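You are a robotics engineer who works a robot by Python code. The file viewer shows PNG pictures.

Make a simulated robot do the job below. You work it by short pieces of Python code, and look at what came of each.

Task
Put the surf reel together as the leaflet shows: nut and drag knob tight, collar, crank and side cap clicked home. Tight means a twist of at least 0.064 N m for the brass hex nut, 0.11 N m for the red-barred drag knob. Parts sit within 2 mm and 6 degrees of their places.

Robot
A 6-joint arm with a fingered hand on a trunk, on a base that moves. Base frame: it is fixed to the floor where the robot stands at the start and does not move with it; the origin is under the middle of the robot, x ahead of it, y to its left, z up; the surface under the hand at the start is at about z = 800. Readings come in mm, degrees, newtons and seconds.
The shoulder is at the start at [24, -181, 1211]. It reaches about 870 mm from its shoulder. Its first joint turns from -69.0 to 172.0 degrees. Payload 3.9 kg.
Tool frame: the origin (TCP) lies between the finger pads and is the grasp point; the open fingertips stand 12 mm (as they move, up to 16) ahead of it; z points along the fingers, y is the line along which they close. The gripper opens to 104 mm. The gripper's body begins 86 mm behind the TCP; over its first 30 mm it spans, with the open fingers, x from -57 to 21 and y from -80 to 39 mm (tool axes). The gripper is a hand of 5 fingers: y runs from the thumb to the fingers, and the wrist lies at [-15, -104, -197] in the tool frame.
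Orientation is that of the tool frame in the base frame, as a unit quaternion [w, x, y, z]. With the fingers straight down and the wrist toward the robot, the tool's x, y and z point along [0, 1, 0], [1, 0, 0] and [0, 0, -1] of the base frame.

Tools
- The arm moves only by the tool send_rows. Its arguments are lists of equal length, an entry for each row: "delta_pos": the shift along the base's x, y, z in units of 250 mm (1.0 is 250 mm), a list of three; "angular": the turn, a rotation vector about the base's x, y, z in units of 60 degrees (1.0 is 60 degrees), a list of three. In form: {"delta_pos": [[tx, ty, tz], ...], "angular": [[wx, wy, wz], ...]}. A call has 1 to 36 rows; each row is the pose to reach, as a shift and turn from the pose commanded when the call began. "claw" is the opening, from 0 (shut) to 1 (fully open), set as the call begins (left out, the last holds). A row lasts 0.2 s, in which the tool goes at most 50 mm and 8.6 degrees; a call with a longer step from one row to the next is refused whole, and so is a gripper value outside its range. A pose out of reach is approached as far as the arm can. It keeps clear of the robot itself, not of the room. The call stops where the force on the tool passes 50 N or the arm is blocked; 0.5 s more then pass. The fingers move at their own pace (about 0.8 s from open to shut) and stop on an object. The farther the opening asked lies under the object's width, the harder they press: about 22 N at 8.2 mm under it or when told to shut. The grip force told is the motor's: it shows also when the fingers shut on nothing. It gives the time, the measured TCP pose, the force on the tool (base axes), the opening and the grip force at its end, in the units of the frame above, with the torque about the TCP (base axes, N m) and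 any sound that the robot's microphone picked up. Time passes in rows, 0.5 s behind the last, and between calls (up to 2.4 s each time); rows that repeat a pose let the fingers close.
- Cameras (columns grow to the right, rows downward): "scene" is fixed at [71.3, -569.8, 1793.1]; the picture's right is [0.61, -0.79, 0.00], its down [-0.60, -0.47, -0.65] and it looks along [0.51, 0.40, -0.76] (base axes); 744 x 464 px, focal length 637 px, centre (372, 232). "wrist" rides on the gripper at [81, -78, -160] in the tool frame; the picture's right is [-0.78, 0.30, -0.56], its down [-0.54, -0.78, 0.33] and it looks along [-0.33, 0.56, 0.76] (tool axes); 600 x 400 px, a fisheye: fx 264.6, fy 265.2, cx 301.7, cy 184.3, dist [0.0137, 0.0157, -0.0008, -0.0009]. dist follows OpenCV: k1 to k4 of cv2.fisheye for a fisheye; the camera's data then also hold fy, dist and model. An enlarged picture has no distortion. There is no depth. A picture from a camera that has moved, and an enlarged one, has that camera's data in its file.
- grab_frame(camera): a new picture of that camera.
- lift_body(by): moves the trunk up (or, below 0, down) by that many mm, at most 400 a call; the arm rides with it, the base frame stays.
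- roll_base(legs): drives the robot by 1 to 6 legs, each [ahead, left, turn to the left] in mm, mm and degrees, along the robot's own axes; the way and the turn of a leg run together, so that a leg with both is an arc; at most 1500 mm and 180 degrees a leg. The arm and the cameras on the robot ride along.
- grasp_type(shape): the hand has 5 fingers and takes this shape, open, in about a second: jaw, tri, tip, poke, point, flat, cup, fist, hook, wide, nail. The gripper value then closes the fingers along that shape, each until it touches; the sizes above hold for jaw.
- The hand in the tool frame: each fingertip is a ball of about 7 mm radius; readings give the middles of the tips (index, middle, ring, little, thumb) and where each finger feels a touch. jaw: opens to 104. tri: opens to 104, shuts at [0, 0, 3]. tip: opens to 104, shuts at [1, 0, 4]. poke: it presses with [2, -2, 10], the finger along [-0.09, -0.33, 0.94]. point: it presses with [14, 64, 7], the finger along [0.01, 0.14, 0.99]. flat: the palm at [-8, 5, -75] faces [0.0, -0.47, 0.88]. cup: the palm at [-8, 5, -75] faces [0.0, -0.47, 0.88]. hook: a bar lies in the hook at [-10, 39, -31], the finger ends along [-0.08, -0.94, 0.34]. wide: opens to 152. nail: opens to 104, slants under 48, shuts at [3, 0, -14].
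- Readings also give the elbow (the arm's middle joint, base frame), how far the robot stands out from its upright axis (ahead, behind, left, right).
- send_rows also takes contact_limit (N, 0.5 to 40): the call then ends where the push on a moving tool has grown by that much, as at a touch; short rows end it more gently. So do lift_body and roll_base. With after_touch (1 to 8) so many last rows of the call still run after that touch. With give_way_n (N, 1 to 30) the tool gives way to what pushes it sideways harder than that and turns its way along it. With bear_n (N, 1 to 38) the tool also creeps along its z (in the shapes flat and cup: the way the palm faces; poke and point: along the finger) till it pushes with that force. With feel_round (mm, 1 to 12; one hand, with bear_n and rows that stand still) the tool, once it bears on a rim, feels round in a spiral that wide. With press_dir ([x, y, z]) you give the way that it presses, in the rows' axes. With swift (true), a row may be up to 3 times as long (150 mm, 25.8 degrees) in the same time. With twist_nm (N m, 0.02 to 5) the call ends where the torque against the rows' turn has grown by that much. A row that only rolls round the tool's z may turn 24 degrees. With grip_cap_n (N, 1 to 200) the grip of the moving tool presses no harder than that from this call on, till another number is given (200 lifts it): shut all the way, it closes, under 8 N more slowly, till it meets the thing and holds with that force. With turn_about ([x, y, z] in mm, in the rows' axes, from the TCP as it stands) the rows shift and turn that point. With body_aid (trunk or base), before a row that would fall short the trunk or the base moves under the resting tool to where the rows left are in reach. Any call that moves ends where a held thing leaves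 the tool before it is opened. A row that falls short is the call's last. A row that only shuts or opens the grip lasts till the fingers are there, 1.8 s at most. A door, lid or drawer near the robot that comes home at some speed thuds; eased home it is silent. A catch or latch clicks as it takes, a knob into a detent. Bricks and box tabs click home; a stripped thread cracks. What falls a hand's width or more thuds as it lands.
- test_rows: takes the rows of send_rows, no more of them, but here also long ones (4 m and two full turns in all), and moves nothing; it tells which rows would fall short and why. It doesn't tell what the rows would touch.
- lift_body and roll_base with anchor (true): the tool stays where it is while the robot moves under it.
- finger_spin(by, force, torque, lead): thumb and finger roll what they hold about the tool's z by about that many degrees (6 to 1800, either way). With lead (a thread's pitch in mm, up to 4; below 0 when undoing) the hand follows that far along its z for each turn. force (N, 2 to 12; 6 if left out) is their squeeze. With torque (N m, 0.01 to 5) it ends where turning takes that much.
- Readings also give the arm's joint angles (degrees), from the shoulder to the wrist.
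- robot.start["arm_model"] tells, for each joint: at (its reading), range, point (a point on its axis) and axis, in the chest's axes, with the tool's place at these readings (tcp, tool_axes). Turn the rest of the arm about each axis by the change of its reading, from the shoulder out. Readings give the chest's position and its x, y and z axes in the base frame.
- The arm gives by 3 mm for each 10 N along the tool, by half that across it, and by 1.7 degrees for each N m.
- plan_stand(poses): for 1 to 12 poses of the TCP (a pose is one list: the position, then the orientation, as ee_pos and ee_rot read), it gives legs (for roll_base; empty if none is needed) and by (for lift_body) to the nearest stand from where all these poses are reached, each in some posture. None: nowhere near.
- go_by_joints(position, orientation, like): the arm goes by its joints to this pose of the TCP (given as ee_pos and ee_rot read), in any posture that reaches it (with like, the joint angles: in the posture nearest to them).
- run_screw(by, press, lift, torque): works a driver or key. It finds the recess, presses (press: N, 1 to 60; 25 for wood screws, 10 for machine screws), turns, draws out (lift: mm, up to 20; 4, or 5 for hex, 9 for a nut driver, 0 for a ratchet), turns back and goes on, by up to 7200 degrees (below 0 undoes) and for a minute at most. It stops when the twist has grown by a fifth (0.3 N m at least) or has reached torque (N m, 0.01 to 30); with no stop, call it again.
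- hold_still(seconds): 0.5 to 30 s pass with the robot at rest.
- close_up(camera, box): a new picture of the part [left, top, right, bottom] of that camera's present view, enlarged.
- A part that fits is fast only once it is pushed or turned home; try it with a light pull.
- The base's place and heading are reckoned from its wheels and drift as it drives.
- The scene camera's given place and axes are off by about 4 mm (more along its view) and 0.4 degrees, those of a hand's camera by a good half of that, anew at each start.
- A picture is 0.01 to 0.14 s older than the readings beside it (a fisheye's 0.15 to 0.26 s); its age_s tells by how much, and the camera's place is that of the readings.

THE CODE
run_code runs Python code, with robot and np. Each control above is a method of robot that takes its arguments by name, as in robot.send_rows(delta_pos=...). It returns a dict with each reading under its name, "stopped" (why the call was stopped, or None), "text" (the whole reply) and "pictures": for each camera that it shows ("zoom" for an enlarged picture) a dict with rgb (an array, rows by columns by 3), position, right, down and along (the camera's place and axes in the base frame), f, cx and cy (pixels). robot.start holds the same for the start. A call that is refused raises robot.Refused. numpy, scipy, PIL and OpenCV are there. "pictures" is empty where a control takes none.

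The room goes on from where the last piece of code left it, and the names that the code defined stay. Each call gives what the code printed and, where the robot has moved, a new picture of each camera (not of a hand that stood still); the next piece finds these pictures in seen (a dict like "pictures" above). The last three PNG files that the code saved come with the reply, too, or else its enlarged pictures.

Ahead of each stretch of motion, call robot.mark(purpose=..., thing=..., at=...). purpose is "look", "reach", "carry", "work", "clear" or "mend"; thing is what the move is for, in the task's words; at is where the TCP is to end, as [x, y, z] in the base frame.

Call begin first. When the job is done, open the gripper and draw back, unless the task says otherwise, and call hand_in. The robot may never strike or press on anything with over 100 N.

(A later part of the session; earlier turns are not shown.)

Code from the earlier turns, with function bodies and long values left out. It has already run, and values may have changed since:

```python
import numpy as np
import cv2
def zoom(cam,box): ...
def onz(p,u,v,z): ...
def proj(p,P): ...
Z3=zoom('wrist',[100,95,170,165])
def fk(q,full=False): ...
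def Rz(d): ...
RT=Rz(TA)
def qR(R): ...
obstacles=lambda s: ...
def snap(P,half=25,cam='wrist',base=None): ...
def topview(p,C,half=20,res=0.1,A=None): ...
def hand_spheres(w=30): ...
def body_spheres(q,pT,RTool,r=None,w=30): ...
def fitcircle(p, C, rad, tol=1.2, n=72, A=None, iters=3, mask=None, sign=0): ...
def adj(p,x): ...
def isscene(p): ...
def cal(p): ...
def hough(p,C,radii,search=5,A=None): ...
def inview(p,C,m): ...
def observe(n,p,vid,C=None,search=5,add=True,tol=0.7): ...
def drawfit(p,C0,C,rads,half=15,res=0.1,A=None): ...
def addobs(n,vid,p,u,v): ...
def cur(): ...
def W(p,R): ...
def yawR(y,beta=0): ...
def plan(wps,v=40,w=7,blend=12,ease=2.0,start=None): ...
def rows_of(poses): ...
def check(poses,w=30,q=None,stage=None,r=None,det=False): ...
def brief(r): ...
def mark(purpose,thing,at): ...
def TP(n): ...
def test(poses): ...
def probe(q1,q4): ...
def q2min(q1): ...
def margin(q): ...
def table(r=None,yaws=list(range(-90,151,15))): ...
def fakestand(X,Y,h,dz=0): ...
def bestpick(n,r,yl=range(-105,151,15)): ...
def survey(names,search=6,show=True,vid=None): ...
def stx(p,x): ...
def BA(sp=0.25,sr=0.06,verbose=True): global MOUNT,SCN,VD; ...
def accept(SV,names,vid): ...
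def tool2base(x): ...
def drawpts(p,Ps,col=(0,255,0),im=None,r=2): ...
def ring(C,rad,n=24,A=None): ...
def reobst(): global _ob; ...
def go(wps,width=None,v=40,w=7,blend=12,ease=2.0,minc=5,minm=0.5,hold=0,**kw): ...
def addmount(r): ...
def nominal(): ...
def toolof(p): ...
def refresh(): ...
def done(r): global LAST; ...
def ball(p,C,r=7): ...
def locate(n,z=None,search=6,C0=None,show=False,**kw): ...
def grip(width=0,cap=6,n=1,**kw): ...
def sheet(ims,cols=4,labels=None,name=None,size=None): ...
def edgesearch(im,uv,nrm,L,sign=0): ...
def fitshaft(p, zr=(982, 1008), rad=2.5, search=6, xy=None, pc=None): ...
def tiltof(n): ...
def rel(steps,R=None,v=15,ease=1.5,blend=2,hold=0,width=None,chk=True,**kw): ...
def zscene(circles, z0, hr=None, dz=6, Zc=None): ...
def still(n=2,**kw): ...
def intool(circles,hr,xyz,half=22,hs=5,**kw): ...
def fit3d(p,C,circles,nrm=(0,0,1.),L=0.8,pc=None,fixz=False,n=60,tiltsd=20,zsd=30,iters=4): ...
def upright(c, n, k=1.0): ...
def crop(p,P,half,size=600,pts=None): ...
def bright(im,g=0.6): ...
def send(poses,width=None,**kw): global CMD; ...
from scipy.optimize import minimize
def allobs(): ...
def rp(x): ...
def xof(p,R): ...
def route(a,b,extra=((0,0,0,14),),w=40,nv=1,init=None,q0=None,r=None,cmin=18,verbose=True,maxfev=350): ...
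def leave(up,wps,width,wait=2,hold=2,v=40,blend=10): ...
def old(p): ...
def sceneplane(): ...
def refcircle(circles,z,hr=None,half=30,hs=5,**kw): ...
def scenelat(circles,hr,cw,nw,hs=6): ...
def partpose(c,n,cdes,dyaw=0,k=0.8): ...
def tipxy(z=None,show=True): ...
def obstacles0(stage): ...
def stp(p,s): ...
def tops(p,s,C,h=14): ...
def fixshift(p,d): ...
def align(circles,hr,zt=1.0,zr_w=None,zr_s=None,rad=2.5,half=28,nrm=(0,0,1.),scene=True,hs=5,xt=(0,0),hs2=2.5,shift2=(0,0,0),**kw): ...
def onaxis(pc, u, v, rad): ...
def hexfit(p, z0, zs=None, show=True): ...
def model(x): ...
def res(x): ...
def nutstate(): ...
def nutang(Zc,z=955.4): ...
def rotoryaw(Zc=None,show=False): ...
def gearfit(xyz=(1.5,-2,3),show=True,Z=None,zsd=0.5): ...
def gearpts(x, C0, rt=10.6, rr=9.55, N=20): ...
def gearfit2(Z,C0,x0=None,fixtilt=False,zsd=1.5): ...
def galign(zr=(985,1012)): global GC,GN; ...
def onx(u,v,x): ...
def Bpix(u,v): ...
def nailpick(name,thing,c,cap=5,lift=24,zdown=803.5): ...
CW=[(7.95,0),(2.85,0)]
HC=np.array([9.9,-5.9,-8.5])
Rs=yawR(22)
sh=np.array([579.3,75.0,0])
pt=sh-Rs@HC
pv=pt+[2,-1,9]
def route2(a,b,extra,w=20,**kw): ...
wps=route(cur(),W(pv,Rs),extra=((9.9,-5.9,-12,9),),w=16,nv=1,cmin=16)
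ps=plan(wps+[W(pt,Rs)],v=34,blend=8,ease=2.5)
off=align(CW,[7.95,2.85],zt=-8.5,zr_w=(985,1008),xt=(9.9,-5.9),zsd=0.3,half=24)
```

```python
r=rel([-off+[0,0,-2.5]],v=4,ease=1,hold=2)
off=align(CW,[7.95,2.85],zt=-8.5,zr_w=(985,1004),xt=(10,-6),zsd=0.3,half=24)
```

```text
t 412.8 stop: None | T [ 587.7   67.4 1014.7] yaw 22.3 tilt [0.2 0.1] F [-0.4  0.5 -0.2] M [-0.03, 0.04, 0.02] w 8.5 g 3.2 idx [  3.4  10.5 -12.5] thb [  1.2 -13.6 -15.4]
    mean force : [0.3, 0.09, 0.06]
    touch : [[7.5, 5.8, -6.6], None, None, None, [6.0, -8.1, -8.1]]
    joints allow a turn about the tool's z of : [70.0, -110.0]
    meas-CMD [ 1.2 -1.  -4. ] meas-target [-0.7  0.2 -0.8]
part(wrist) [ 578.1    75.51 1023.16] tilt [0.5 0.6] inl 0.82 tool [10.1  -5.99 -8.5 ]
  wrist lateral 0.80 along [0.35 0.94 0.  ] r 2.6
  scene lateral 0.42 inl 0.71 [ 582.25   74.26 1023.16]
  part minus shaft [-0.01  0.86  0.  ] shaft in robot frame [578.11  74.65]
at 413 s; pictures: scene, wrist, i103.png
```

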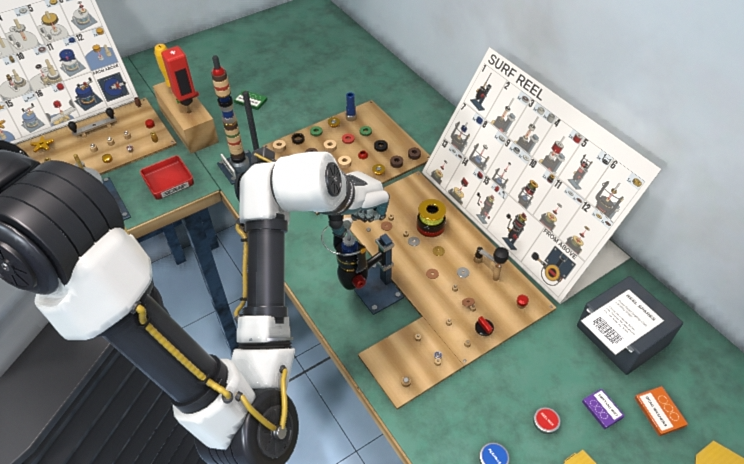

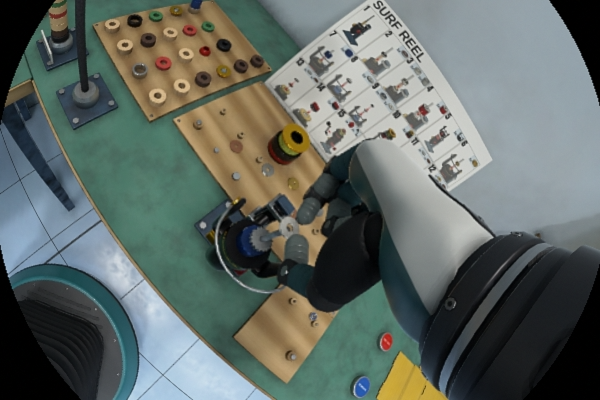

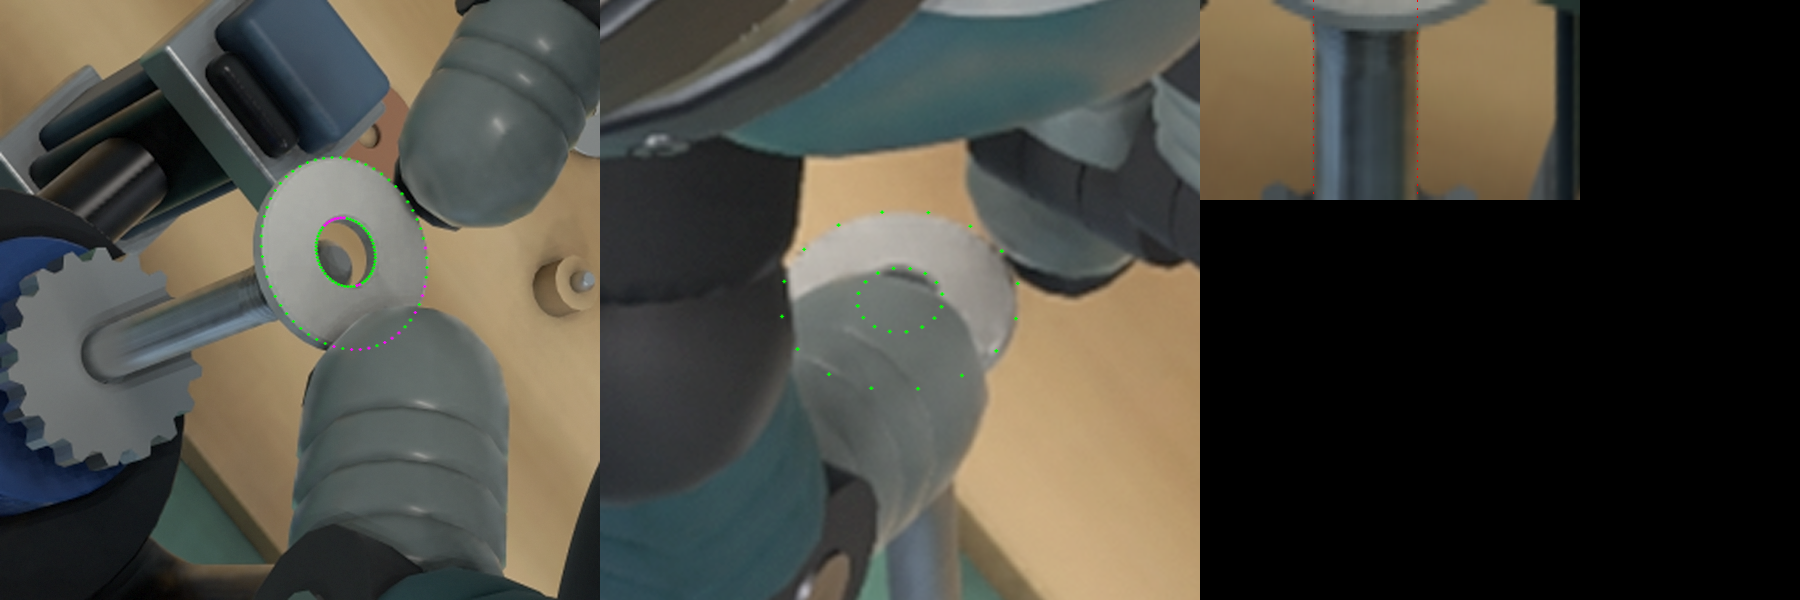

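```python
d=np.array([0,-1.1,0])
r=rel([d+[0,0,-0.7],d+[0,0,-9]],v=2,ease=1,blend=0.3,hold=2)
off=align(CW,[7.95,2.85],zt=-8.5,zr_w=(982,996),xt=(10,-6),zsd=0.3,half=24)
```

```text
t 414.7 stop: stopped in row 8: the held thing left the tool; the commanded pose is now the measured one | T [ 587.4   65.2 1005.5] yaw 22.2 tilt [0.  0.1] F [-1.2 -0.9 -0.5] M [0.03, 0.0, -0.01] w 0.0 g 2.9 idx [  3.9   6.4 -13.3] thb [  2.   -7.1 -15.1]
    mean force : [0.31, -0.24, 0.32]
    touch : [[6.8, 0.7, -12.7], None, None, None, [7.5, -3.5, -10.7]]
    joints allow a turn about the tool's z of : [80.0, -110.0]
    heard : thud
    stopped in row 8 : the held thing left the tool; the commanded pose is now the measured one
part(wrist) [ 573.1    76.44 1014.79] tilt [-1.5 -2.7] inl 0.38 tool [14.26 -9.14 -8.5 ]
  wrist lateral 0.47 along [0.33 0.94 0.  ] r 2.5500000000000003
  scene lateral -0.78 inl 0.61 [ 584.59   76.05 1014.79]
  part minus shaft [0.97 0.15 0.  ] shaft in robot frame [572.13  76.29]
at 415 s; pictures: scene, wrist, i104.png
```

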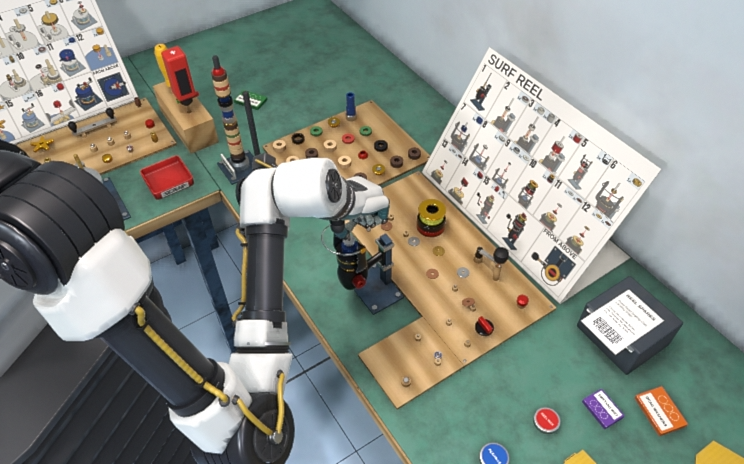

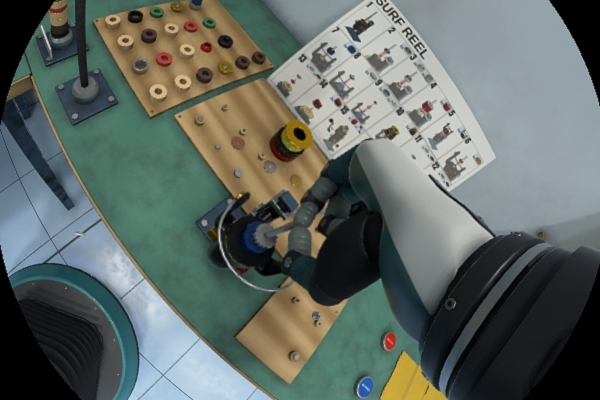

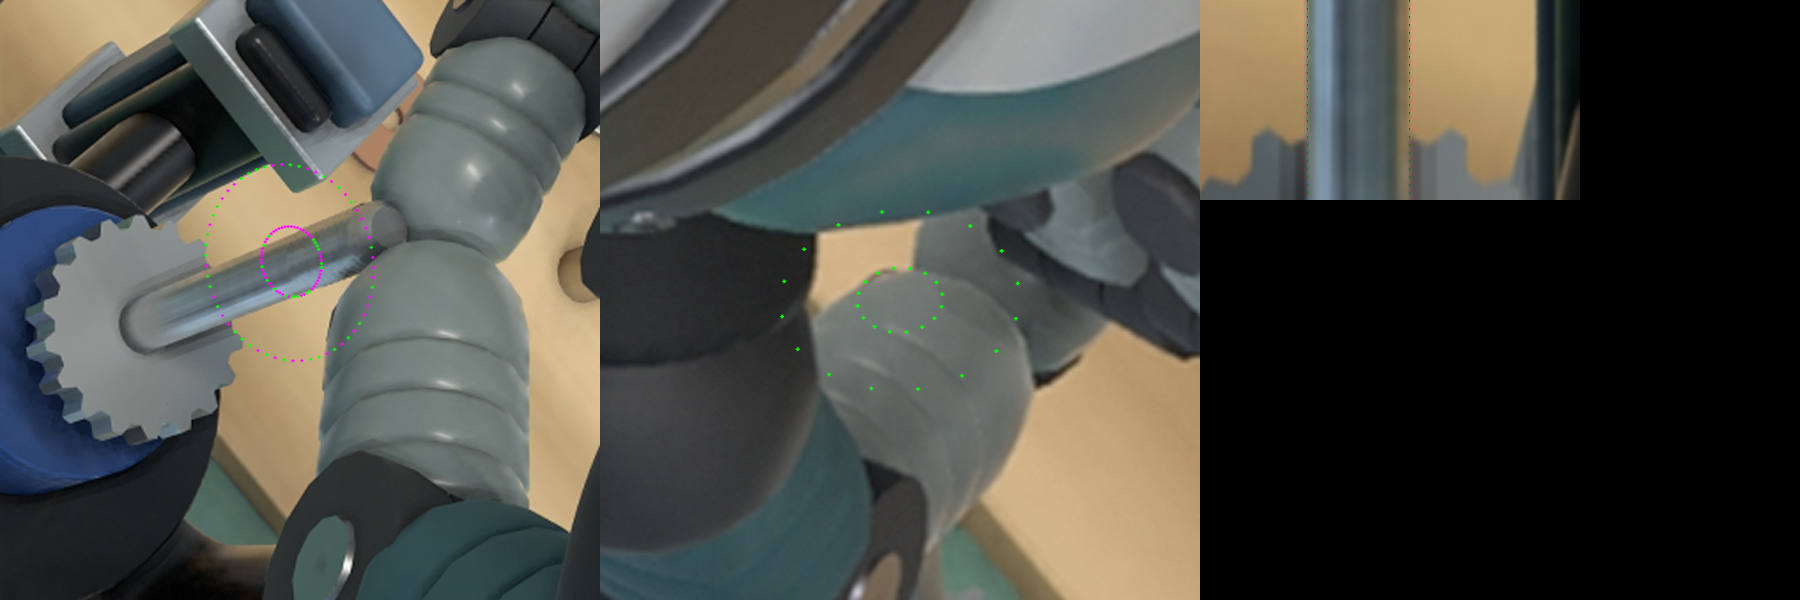

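```python
f=robot.grab_frame(camera='wrist')['pictures']['wrist'];s=robot.grab_frame(camera='scene')['pictures']['scene']
old=seen['wrist']
a=cv2.resize(old['rgb'],(900,600),interpolation=cv2.INTER_CUBIC);b=cv2.resize(f['rgb'],(900,600),interpolation=cv2.INTER_CUBIC)
sheet([a,b],2)
Z1=zoom('wrist',[30,185,130,285]);sheet([Z1['rgb'],cv2.resize(s['rgb'],(1116,696),interpolation=cv2.INTER_CUBIC)],2,size=1200)
print(old['age_s'],f['age_s'])
```

```text
0.201 0.198
at 416 s; pictures: i105.png
```

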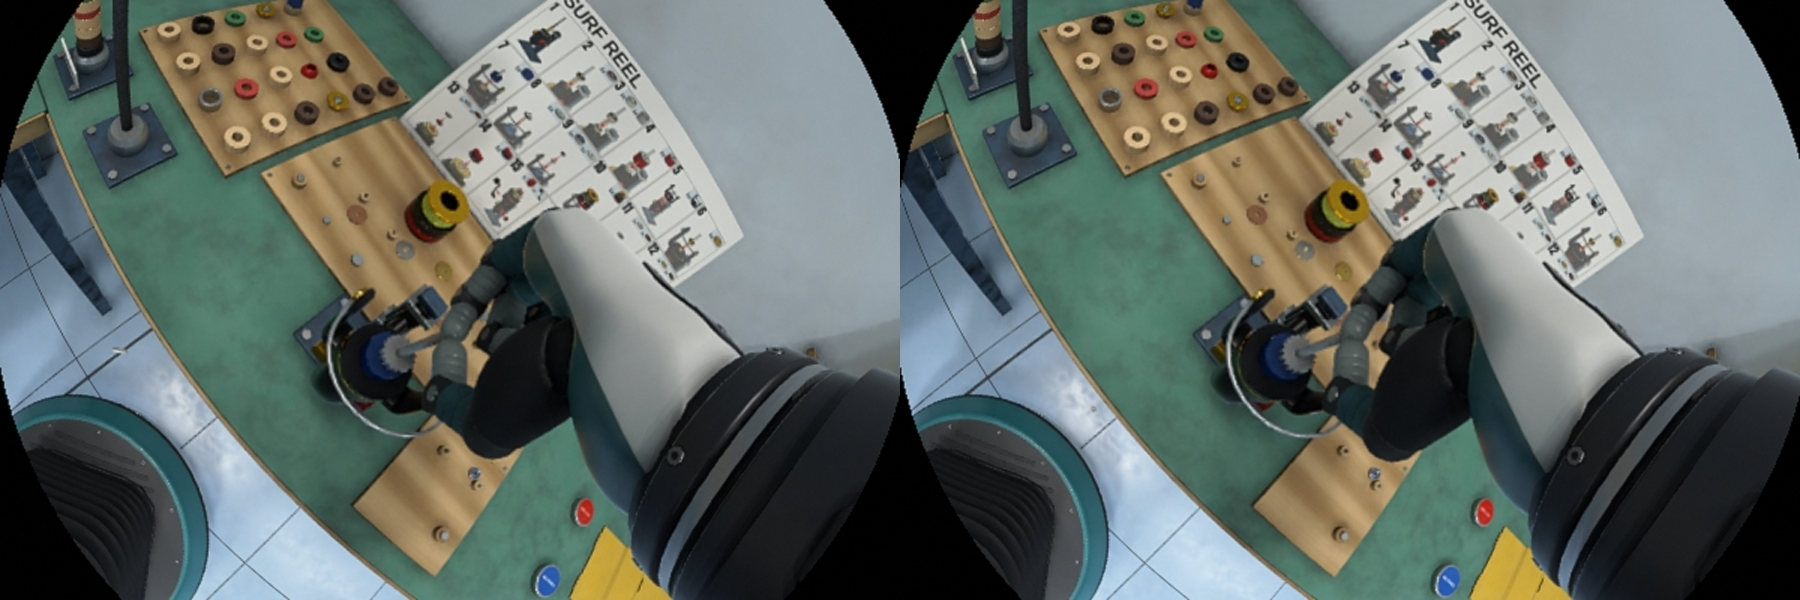

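```python
Z1=zoom('wrist',[109,253,149,293]);Z2=zoom('wrist',[70,215,190,335]);s=robot.grab_frame(camera='scene')['pictures']['scene']
P=onz(cal(f),129,273,1);print('floor point base',P.round(),'table',(RT.T@P).round(),'scene px',proj(cal(s),P))
sheet([Z1['rgb'],Z2['rgb']],2)
```

```text
floor point base [497.  -2.   1.] table [470. 161.   1.] scene px [[312.71291758 455.23139962]]
at 416 s; pictures: i107.png
```

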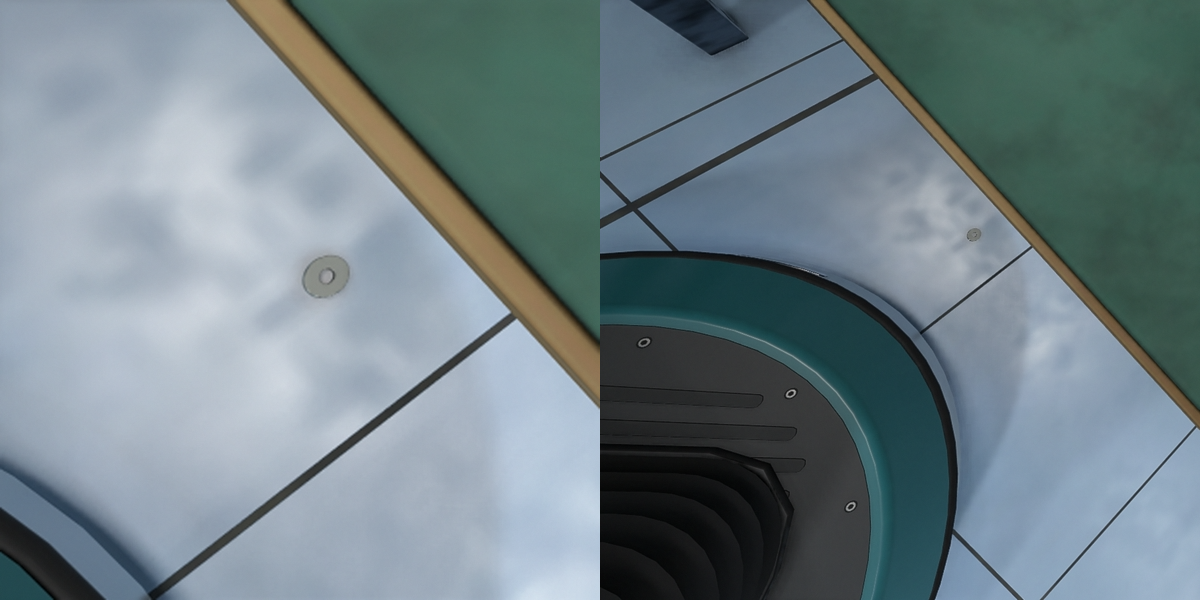

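```python
pz=cal(Z1);WF=onz(pz,326,276,1.4);print('washer base',WF.round(1),'table',(RT.T@WF).round(1),'size',np.linalg.norm(onz(pz,349,268,1.4)-onz(pz,303,285,1.4)))
print(robot.start['arm_model']);print({k:v for k,v in robot.start.items() if k not in('pictures','text','arm_model')})
for z in (-7,50,100,150,200,300):
  for y in (0,45,90):
    for b in (0,):
        Rb=RT@yawR(y,b)
        r=robot.plan_stand(poses=[[float(WF[0]),float(WF[1]),float(z)]+list(map(float,qR(Rb)))])
        print(z,y,b,r['text'][:200].replace('\n',' | '))
```

```text
washer base [498.8  -1.2   1.4] table [471.7 162.1   1.4] size 14.899724864327686
{'at': [51.7, 101.4, 0.0, 91.25, 101.5, -101.39, 1.09], 'range': [[-66.0, 170.0], [-23.0, 147.0], [0.0, 0.0], [2.0, 144.0], [-164.0, 164.0], [-115.0, 115.0], [-172.0, 172.0]], 'point': [[40.1, -106.2, 1.6], [40.1, -175.9, 1.9], [24.7, -273.2, 14.5], [7.2, -500.0, 67.3], [63.4, -526.9, 147.4], [192.7, -583.5, 309.7], [228.1, -583.9, 267.6]], 'axis': [[-0.0002, -1.0, 0.0044], [-0.6199, -0.0033, -0.7847], [0.0, 0.0, 0.0], [-0.7691, 0.2005, 0.6068], [0.6232, 0.0246, 0.7817], [0.0144, -0.9997, 0.02], [0.6435, -0.0061, -0.7655]], 'slides': [False, False, False, False, False, False, False], 'tcp': [307.5, -570.0, 118.2], 'tool_axes': [[0.0002, 1.0, -0.0078], [0.9986, 0.0002, 0.0532], [0.0532, -0.0078, -0.9986]]}
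{'stopped': None, 'time': 0.0, 'ee_pos': [298.3, -581.1, 1308.0], 'ee_rot': [-0.001, 0.707, 0.707, 0.0], 'force': [-0.2, -0.5, 0.4], 'torque': [-0.03, 0.05, 0.0], 'gripper_width': 103.9, 'grasp_force': 0.1, 'shape': 'jaw', 'fingertips': [[6.0, 58.1, 2.9], [-10.6, 59.3, 3.7], [-28.3, 59.4, -0.3], [-43.1, 56.9, -19.4], [-0.3, -59.1, 1.8]], 'joint angles': [51.7, 101.4, 0.0, 91.2, 101.5, -101.4, 1.1], 'elbow': [-4.1, -506.5, 1276.8], 'trunk travel left (down, up)': [-316.0, 141.0], 'robot x, y, heading': [-0.9, 0.3, -0.1], 'stands out': [373.0, 284.0, 284.0, 644.0], 'chest position': [-16.1, -5.4, 1212.1], 'chest axes': [[0.9986, 0.0002, -0.0535], [0.0, 1.0, 0.0044], [0.0535, -0.0044, 0.9986]]}
-7 0 0 legs: None | by: None
-7 45 0 legs: None | by: None
-7 90 0 legs: None | by: None
50 0 0 legs: None | by: None
50 45 0 legs: None | by: None
50 90 0 legs: None | by: None
100 0 0 legs: None | by: None
100 45 0 legs: None | by: None
100 90 0 legs: None | by: None
150 0 0 legs: [[0.0, 75.0, 0.0]] | by: -400.0
150 45 0 legs: [[75.0, 75.0, 0.0]] | by: -400.0
150 90 0 legs: [[75.0, 0.0, 0.0]] | by: -400.0
200 0 0 legs: [[0.0, 75.0, 0.0]] | by: -400.0
200 45 0 legs: [] | by: -400.0
200 90 0 legs: [[75.0, 0.0, 0.0]] | by: -400.0
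300 0 0 legs: [[0.0, 75.0, 0.0]] | by: -400.0
300 45 0 legs: [] | by: -400.0
300 90 0 legs: [] | by: -400.0
at 416 s; pictures: scene, wrist
```

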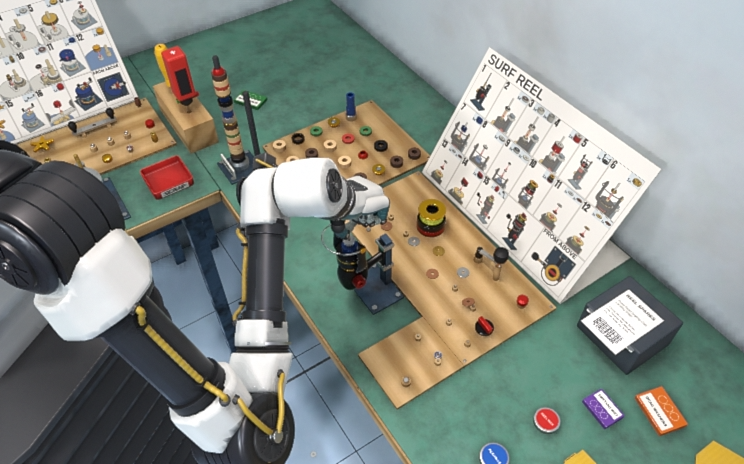

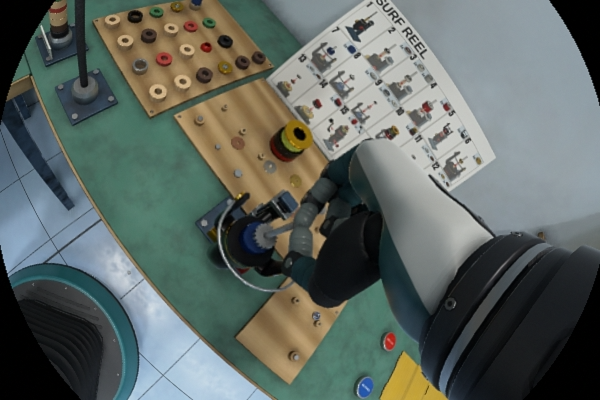

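```python
AM=robot.start['arm_model'];rng=np.array(AM['range'],float);S0=np.array(AM['point'][1])
def tipdist(q,t):
    o=fk(q,True);return np.linalg.norm(o[0]+o[1]@t-o[2][1])
for t in ([0,0,0],[0,0,12],[3,0,-7],[14,64,14],[6,59,10]):
    best=max((minimize(lambda q:-tipdist(q,np.array(t,float)),np.array([0,0,0,10,a,b,c]),bounds=[tuple(x) for x in rng],method='L-BFGS-B') for a in(-90,0,90) for b in(-30,30) for c in (-90,0,90)),key=lambda s:-s.fun)
    print(t,round(-best.fun),best.x.round())
for z in (120,100,80,60,40,20,0):
    ok=[]
    for y in (0,45,90,135,180,-45,-90):
      for b in (-15,-28,15,28):
        Rb=RT@Rz(y)@yawR(0,b)
        r=robot.plan_stand(poses=[[float(WF[0]),float(WF[1]),float(z)]+list(map(float,qR(Rb)))])
        if 'None' not in r['text']: ok.append((y,b,r['text'].replace('\n',' ')))
    print(z,ok[:3],len(ok))
    if not ok:break
```

```text
[0, 0, 0] 872 [   0.    0.    0.   19.   90.   -0. -113.]
[0, 0, 12] 883 [  -0.    0.    0.   20.   90.   -0. -110.]
[3, 0, -7] 866 [  -0.    0.    0.   19.   90.   -0. -120.]
[14, 64, 14] 918 [  0.  -0.   0.  17.  90.  -0. 166.]
[6, 59, 10] 910 [ -0.  -0.   0.  16.  90.  -0. 165.]
120 [(0, -15, 'legs: [[0.0, -75.0, 0.0], [0.0, 0.0, 30.0]] by: -400.0'), (0, -28, 'legs: [[75.0, 75.0, 0.0], [0.0, 0.0, 15.0]] by: -400.0'), (45, -15, 'legs: [] by: -400.0')] 14
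100 [(0, -15, 'legs: [[0.0, 0.0, 15.0]] by: -400.0'), (0, -28, 'legs: [[75.0, 75.0, 0.0], [0.0, 0.0, 15.0]] by: -400.0'), (45, -15, 'legs: [[75.0, 75.0, 0.0]] by: -400.0')] 14
80 [(0, -28, 'legs: [[0.0, -150.0, 0.0], [0.0, 0.0, 60.0]] by: -400.0'), (45, -28, 'legs: [[150.0, 75.0, 0.0]] by: -400.0'), (90, -28, 'legs: [[75.0, 0.0, 0.0], [0.0, 0.0, 15.0]] by: -400.0')] 4
60 [] 0
at 416 s; pictures: scene, wrist
```

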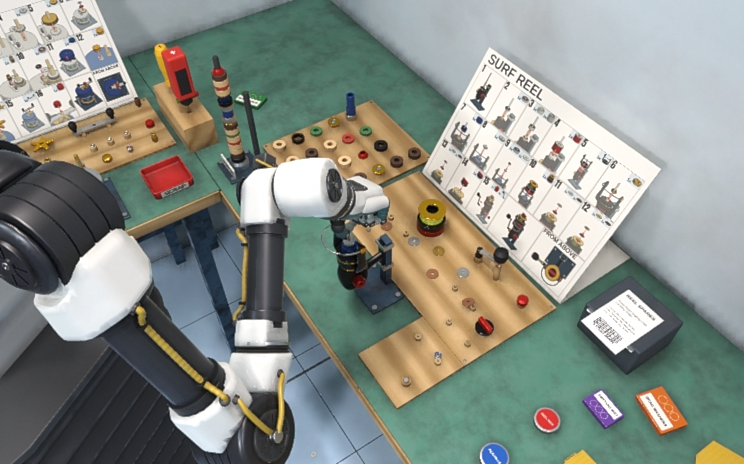

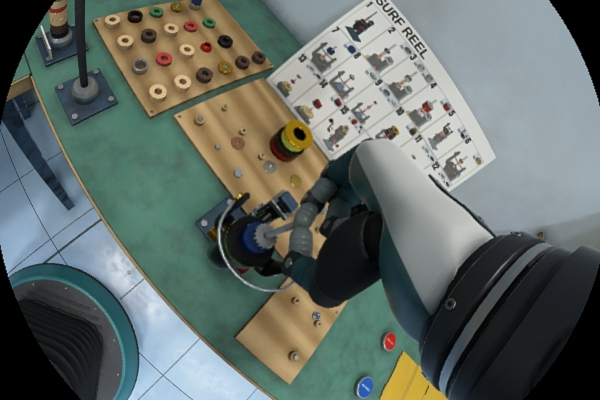

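```python
refresh();h=np.radians(15.3);o=np.array([132.8,77.9,0]);ex=np.array([np.cos(h),np.sin(h),0]);ey=np.array([-np.sin(h),np.cos(h),0])
for z in (120,90,60,30,10):
  for (a,l) in [(300,-250)]:
    for b in (0,-28):
        Pb=o+a*ex+l*ey+[0,0,z];Rt=Rz(60)@yawR(0,b)
        t=robot.test_rows(**rows_of([(RT.T@Pb,Rt)]))['text'];print(z,a,l,b,t[:420].replace('\n',' | '))
ims=[zoom('scene',b)['rgb'] for b in ([572,270,692,345],[575,375,695,450],[460,390,580,464],[130,30,290,130],[255,85,435,200],[0,90,200,215])]
sheet(ims,3)
```

```text
120 300 -250 0 would fall short: row 1 (row 1: the arm is stretched; short by 441.0 mm and 19.0 degrees; the last pose is in reach with the trunk moved by -450.0 mm; with body_aid the robot looks for a place from which the rows are in reach) | fingertips at the last pose, as now bent (base frame): [[488.0, -78.0, 133.0], [489.0, -93.0, 172.0], [499.0, -107.0, 180.0], [506.0, -117.0, 186.0], [480.0, -87.0, 135.0]]
120 300 -250 -28 would fall short: row 1 (row 1: the arm is stretched; short by 444.0 mm and 24.0 degrees; the last pose is in reach with the trunk moved by -400.0 mm; with body_aid the robot looks for a place from which the rows are in reach) | fingertips at the last pose, as now bent (base frame): [[492.0, -74.0, 130.0], [508.0, -76.0, 168.0], [521.0, -88.0, 176.0], [530.0, -96.0, 181.0], [486.0, -82.0, 137.0]]
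90 300 -250 0 would fall short: row 1 (row 1: the arm is stretched; short by 470.0 mm and 19.0 degrees; the last pose is in reach with the trunk moved by -450.0 mm; with body_aid the robot looks for a place from which the rows are in reach) | fingertips at the last pose, as now bent (base frame): [[488.0, -78.0, 103.0], [489.0, -93.0, 142.0], [499.0, -107.0, 150.0], [506.0, -117.0, 156.0], [480.0, -87.0, 105.0]]
90 300 -250 -28 would fall short: row 1 (row 1: the arm is stretched; short by 474.0 mm and 24.0 degrees; the last pose is in reach with the trunk moved by -450.0 mm; with body_aid the robot looks for a place from which the rows are in reach) | fingertips at the last pose, as now bent (base frame): [[492.0, -74.0, 100.0], [508.0, -76.0, 138.0], [521.0, -88.0, 146.0], [530.0, -96.0, 151.0], [486.0, -82.0, 107.0]]
60 300 -250 0 would fall short: row 1 (row 1: the arm is stretched; short by 504.0 mm and 20.0 degrees; the last pose is in reach with the trunk moved by -450.0 mm; with body_aid the robot looks for a place from which the rows are in reach) | fingertips at the last pose, as now bent (base frame): [[488.0, -78.0, 73.0], [489.0, -93.0, 112.0], [499.0, -107.0, 120.0], [506.0, -117.0, 126.0], [480.0, -87.0, 75.0]]
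60 300 -250 -28 would fall short: row 1 (row 1: the arm is stretched; short by 505.0 mm and 24.0 degrees; the last pose is in reach with the trunk moved by -450.0 mm; with body_aid the robot looks for a place from which the rows are in reach) | fingertips at the last pose, as now bent (base frame): [[492.0, -74.0, 70.0], [508.0, -76.0, 108.0], [521.0, -88.0, 116.0], [530.0, -96.0, 121.0], [486.0, -82.0, 77.0]]
30 300 -250 0 would fall short: row 1 (row 1: the arm is stretched; short by 533.0 mm and 21.0 degrees; the last pose is in reach with the trunk moved by -450.0 mm; with body_aid the robot looks for a place from which the rows are in reach) | fingertips at the last pose, as now bent (base frame): [[488.0, -78.0, 43.0], [489.0, -93.0, 82.0], [499.0, -107.0, 90.0], [506.0, -117.0, 96.0], [480.0, -87.0, 45.0]]
30 300 -250 -28 would fall short: row 1 (row 1: the arm is stretched; short by 535.0 mm and 25.0 degrees; the last pose is in reach with the trunk moved by -450.0 mm; with body_aid the robot looks for a place from which the rows are in reach) | fingertips at the last pose, as now bent (base frame): [[492.0, -74.0, 40.0], [508.0, -76.0, 78.0], [521.0, -88.0, 86.0], [530.0, -96.0, 91.0], [486.0, -82.0, 47.0]]
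10 300 -250 0 would fall short: row 1 (row 1: the arm is stretched; short by 553.0 mm and 21.0 degrees; no clear posture reaches the last pose from here; with body_aid the robot looks for a place from which the rows are in reach) | fingertips at the last pose, as now bent (base frame): [[488.0, -78.0, 23.0], [489.0, -93.0, 62.0], [499.0, -107.0, 70.0], [506.0, -117.0, 76.0], [480.0, -87.0, 25.0]]
10 300 -250 -28 would fall short: row 1 (row 1: the arm is stretched; short by 555.0 mm and 26.0 degrees; the last pose is in reach with the trunk moved by -450.0 mm; with body_aid the robot looks for a place from which the rows are in reach) | fingertips at the last pose, as now bent (base frame): [[492.0, -74.0, 20.0], [508.0, -76.0, 58.0], [521.0, -88.0, 66.0], [530.0, -96.0, 71.0], [486.0, -82.0, 27.0]]
at 416 s; pictures: scene, wrist, i108.png
```

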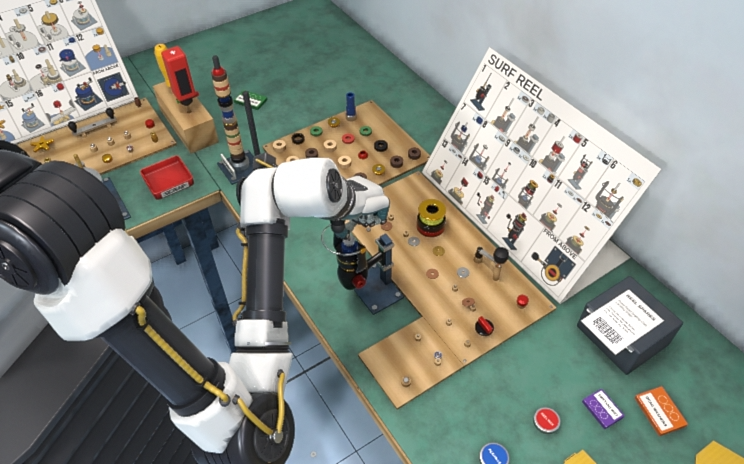

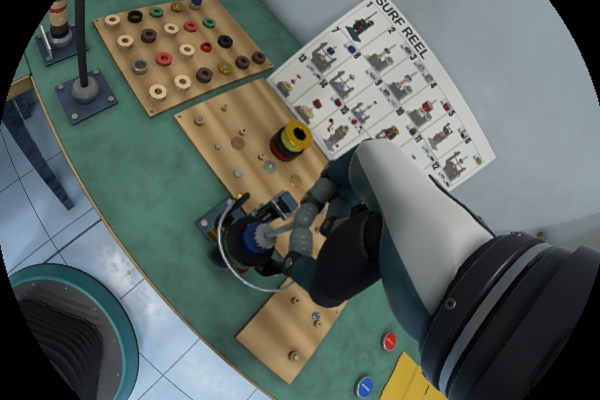

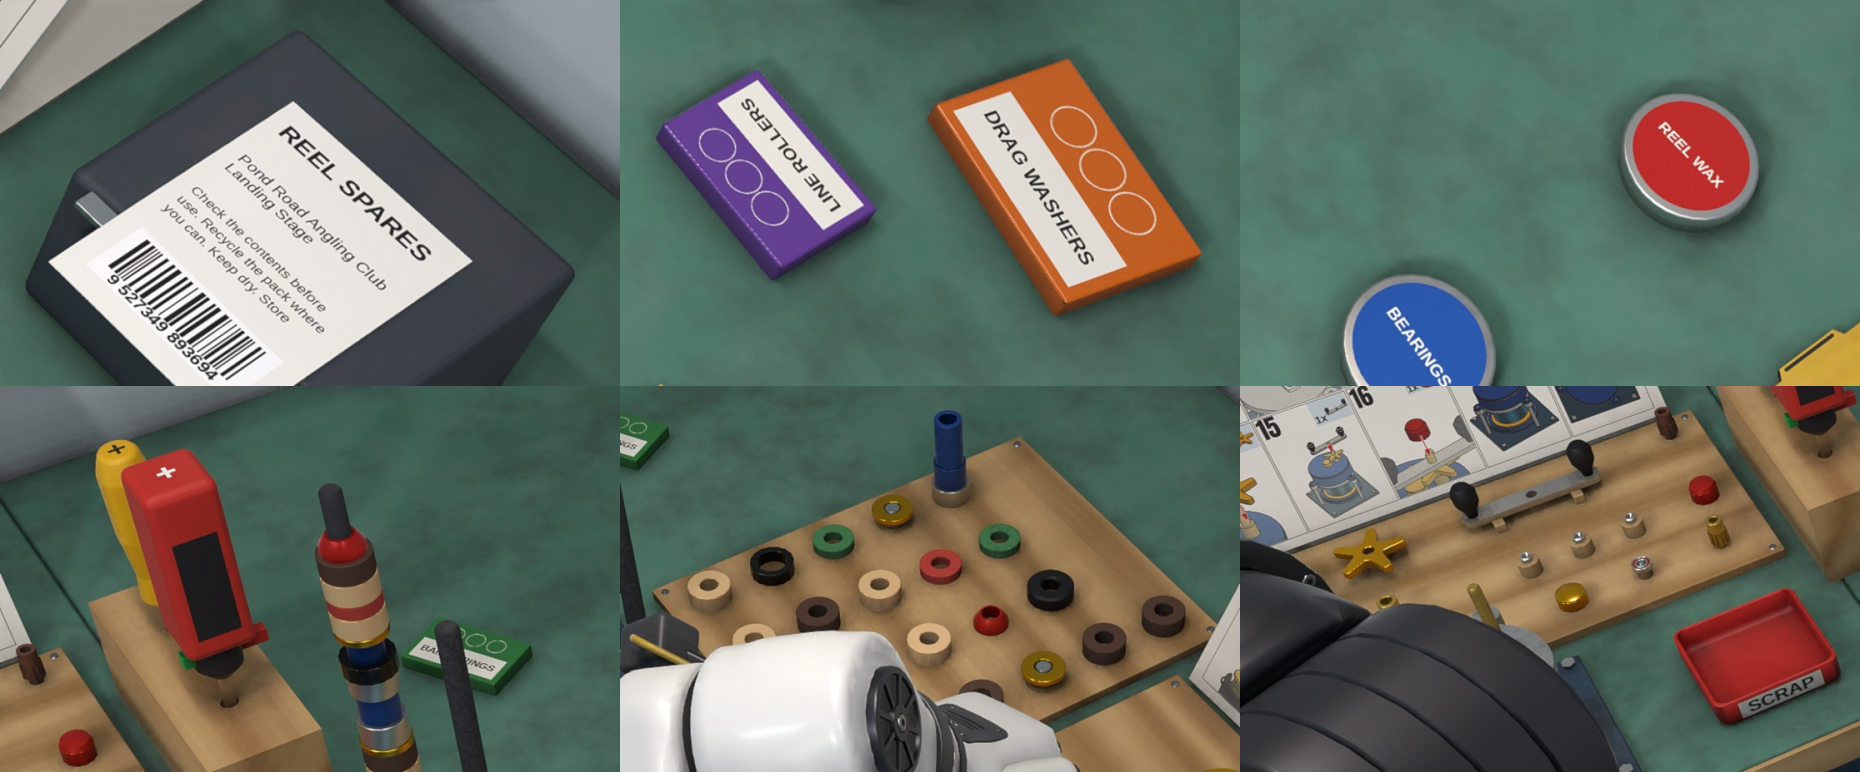

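```python
import time
def reach_ok(a,l,z,y=60,b=0):
    Pb=o+a*ex+l*ey+[0,0,z];Rt=Rz(y)@yawR(0,b)
    t=robot.test_rows(**rows_of([(RT.T@Pb,Rt)]))['text'];return 'in reach with the trunk' in t
def lowest(a,l,y=60,b=0,lo=-40,hi=100):
    if not reach_ok(a,l,hi,y,b): return 999
    while hi-lo>3:
        m=(lo+hi)/2
        if reach_ok(a,l,m,y,b):hi=m
        else:lo=m
    return round(hi)
t0=time.time()
for a in (220,280,340,400,460):
    print(a,[lowest(a,l) for l in (-120,-180,-240,-300)],round(time.time()-t0))
    if time.time()-t0>90:break
```

```text
220 [999, 999, 63, 21] 7
280 [999, 999, 10, 23] 13
340 [999, 999, 17, 30] 19
400 [999, 999, 30, 43] 26
460 [999, 999, 50, 63] 32
at 416 s; pictures: scene, wrist
```

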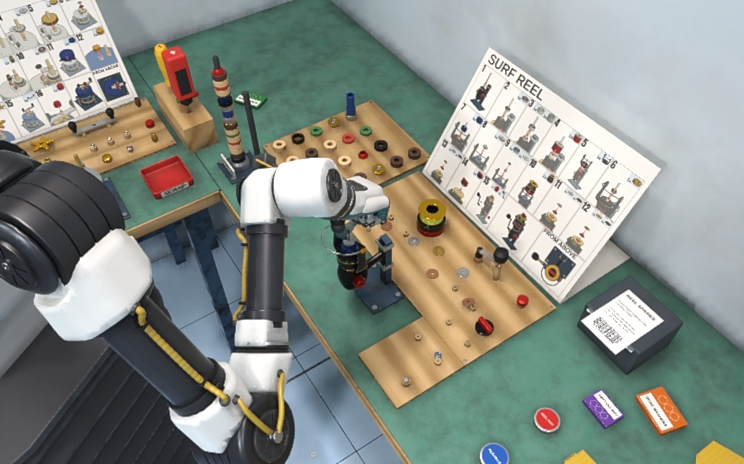

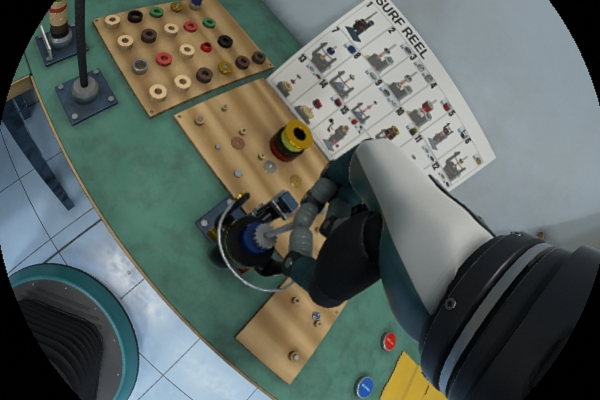

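```python
s=robot.grab_frame(camera='scene')['pictures']['scene'];ps_=cal(s);pf=cal(f)
for nm,(u,v,z) in dict(corner=(221,190,800),edge1=(300,308,800),edge2=(407,462,800),left=(140,219,800),leg1=(240,368,0),leg2=(277,352,0)).items():print(nm,(RT.T@onz(ps_,u,v,z)).round())
for nm,(u,v,z) in dict(e=(130,256,800),e2=(250,390,800),leg=(72,209,0),strip0=(45,264,0),strip1=(100,220,0)).items():print('w',nm,(RT.T@onz(pf,u,v,z)).round())
s0=robot.start['pictures']['scene'];w0=robot.start['pictures']['wrist']
sheet([cv2.resize(s0['rgb'],(930,580),interpolation=cv2.INTER_CUBIC),cv2.resize(w0['rgb'],(870,580),interpolation=cv2.INTER_CUBIC)],2)
Z3=zoom('scene',[150,170,420,464]);Z4=zoom('wrist',[0,120,200,400])
sheet([bright(Z3['rgb'],0.7),bright(Z4['rgb'],0.7)],2)
```

```text
Traceback (most recent call last):
  File "code165", line 1, in <module>
    s=robot.grab_frame(camera='scene')['pictures']['scene'];ps_=cal(s);pf=cal(f)
                                                                ~~~^^^
  File "code27", line 8, in cal
    def cal(p): return adj(p,SCN if isscene(p) else MOUNT)
                                    ~~~~~~~^^^
  File "code27", line 7, in isscene
    def isscene(p): return np.linalg.norm(np.array(p['position'])-S0['position'])<1
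                                                                  ~~^^^^^^^^^^^^
IndexError: only integers, slices (`:`), ellipsis (`...`), numpy.newaxis (`None`) and integer or boolean arrays are valid indices
at 416 s; pictures: none, as the robot has not moved
```

```python
S0=robot.start['pictures']['scene']
import types
def names(co):
    s=set(co.co_names)
    for c in co.co_consts:
        if isinstance(c,types.CodeType):s|=names(c)
    return s
G_=globals();used={}
for k,v in list(G_.items()):
    if isinstance(v,types.FunctionType):
        for nme in names(v.__code__):
            if nme in G_ and not callable(G_[nme]) and not isinstance(G_[nme],types.ModuleType):used.setdefault(nme,[]).append(k)
print({k:v[:3] for k,v in used.items()})
s=robot.grab_frame(camera='scene')['pictures']['scene'];ps_=cal(s);pf=cal(f)
for nm,(u,v,z) in dict(corner=(221,190,800),edge1=(300,308,800),edge2=(407,462,800),left=(140,219,800),leg1=(240,368,0),leg2=(277,352,0)).items():print(nm,(RT.T@onz(ps_,u,v,z)).round())
for nm,(u,v,z) in dict(e=(130,256,800),e2=(250,390,800),leg=(72,209,0),strip0=(45,264,0),strip1=(100,220,0)).items():print('w',nm,(RT.T@onz(pf,u,v,z)).round())
s0=robot.start['pictures']['scene'];w0=robot.start['pictures']['wrist']
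sheet([cv2.resize(s0['rgb'],(930,580),interpolation=cv2.INTER_CUBIC),cv2.resize(w0['rgb'],(870,580),interpolation=cv2.INTER_CUBIC)],2)
Z3=zoom('scene',[150,170,420,464]);Z4=zoom('wrist',[0,120,200,400])
sheet([bright(Z3['rgb'],0.7),bright(Z4['rgb'],0.7)],2)
```

```text
{'robot': ['zoom', 'snap', 'send'], 'S0': ['mosaic', 'isscene'], 'T0': ['fk'], 'AT': ['fk'], 'R0': ['fk'], 'JI': ['fk', 'ik', 'margin'], 'AX': ['fk'], 'PT': ['fk'], 'T': ['ik', 'ikT', 'res'], 'RG': ['margin'], 'CR0': ['chest'], 'CH0': ['chest'], 'CAMT': ['occl'], 'RT': ['res', 'body_spheres', 'evalpose'], 'bot': ['res'], 'rim': ['res'], 'top': ['res'], 'pc': ['res', 'model'], 'LAST': ['ikB', 'fkB', 'body_spheres'], '_ob': ['obstacles', 'reobst'], 'SH': ['obstacles0', 'evalstand', 'table'], 'STG': ['evalstand', 'bestpick'], 'RD': ['evalstand', 'yawR', 'table'], 'PP': ['evalstand', 'table', 'bestpick'], '_n': ['sheet'], 'x': ['fitcircle', 'BA', 'fit3d'], 'SCN': ['cal', 'BA'], 'MOUNT': ['cal', 'BA'], 'FE': ['observe', 'survey', 'locate'], 'PW': ['observe', 'BA', 'TP'], 'OB': ['observe', 'addobs', 'BA'], 'STAND': ['BA', 'accept'], 'CURST': ['BA', 'accept', 'stp'], 'VD': ['BA'], 'STX': ['BA', 'stp'], 'ZPRIOR': ['BA'], 'STAGE': ['check', 'allobs'], 'TIPS': ['done'], 'CMD': ['send'], 'PIV': ['stx'], 'MS': ['addmount', 'nominal'], 'p': ['locate', 'onx'], 'im': ['locate', 'intool', 'tipxy'], 'inl': ['locate'], 'rad': ['locate'], 's1': ['align'], 'Zc': ['align', 'nutstate'], 'nw': ['align'], 'Zf': ['align'], 'cw': ['align'], 'c': ['intool', 'model', 'galign'], 'Z': ['intool', 'gearfit'], 'n': ['intool', 'hexfit', 'galign'], 'ONBOARD': ['allobs'], 'LEAF': ['allobs'], 'B': ['sceneplane'], 'ZT': ['tipxy'], 'SCAX': ['onaxis', 'hexfit', 'rotoryaw'], 'Zw': ['nutstate'], 'GN': ['galign'], 'GC': ['galign'], 'pk': ['onx'],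 'R': ['onx'], 'uv0': ['Bpix'], 'k': ['Bpix'], 'ex': ['reach_ok'], 'o': ['reach_ok'], 'ey': ['reach_ok']}
corner [492. 473. 800.]
edge1 [491. 112. 800.]
edge2 [ 495. -231.  800.]
left [316. 488. 800.]
leg1 [414. 525.   0.]
leg2 [537. 513.   0.]
w e [493. 142. 800.]
w e2 [ 483. -107.  800.]
w leg [421. 512.   0.]
w strip0 [201. 395.   0.]
w strip1 [499. 405.   0.]
at 416 s; pictures: i109.png, i110.png
```

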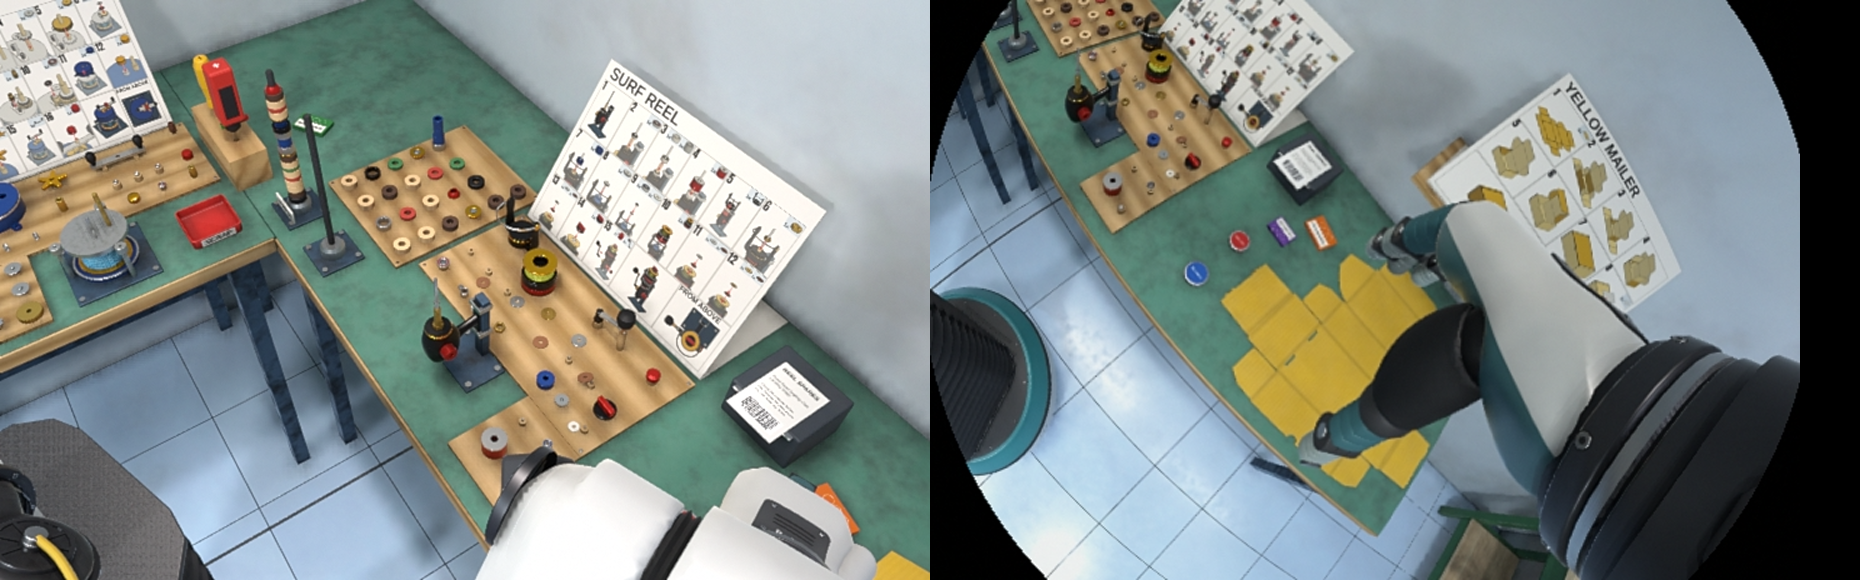

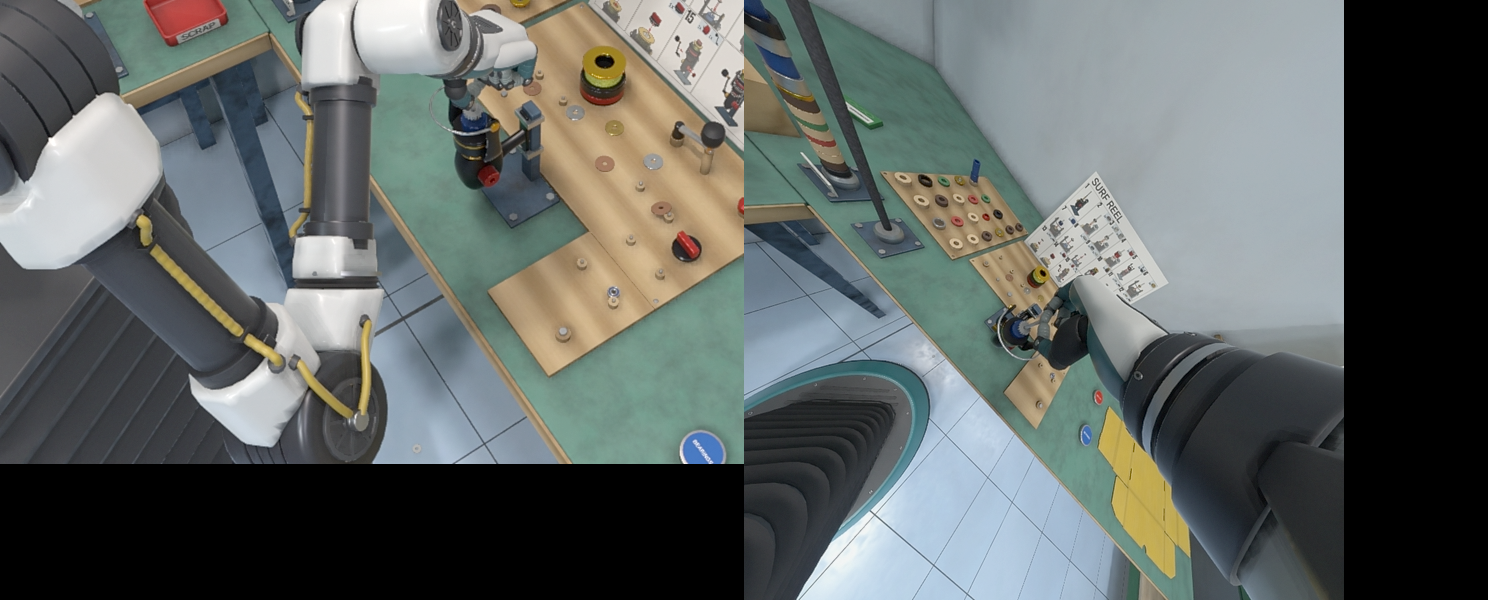

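```python
def lowest2(rw,ang,ry,b=0,lo=-30,hi=34):
    Rr=Rz(ry)@yawR(0,b);wv=Rr@np.array([-15,-104,-197.]);a=rw*np.cos(np.radians(ang))-wv[0];l=rw*np.sin(np.radians(ang))-wv[1]
    y=ry+34.4
    if not reach_ok(a,l,hi,y,b): return None
    while hi-lo>1:
        m=(lo+hi)/2
        if reach_ok(a,l,m,y,b):hi=m
        else:lo=m
    return hi
t0=time.time()
for ry in (-53,-100,-10):
    print(ry,[(rw,lowest2(rw,-53,ry)) for rw in (240,270,300,330,360)],round(time.time()-t0))
```

```text
-53 [(240, None), (270, None), (300, None), (330, None), (360, 8.0)] 5
-100 [(240, None), (270, None), (300, None), (330, None), (360, 11.0)] 9
-10 [(240, None), (270, None), (300, None), (330, None), (360, None)] 12
at 416 s; pictures: scene, wrist
```

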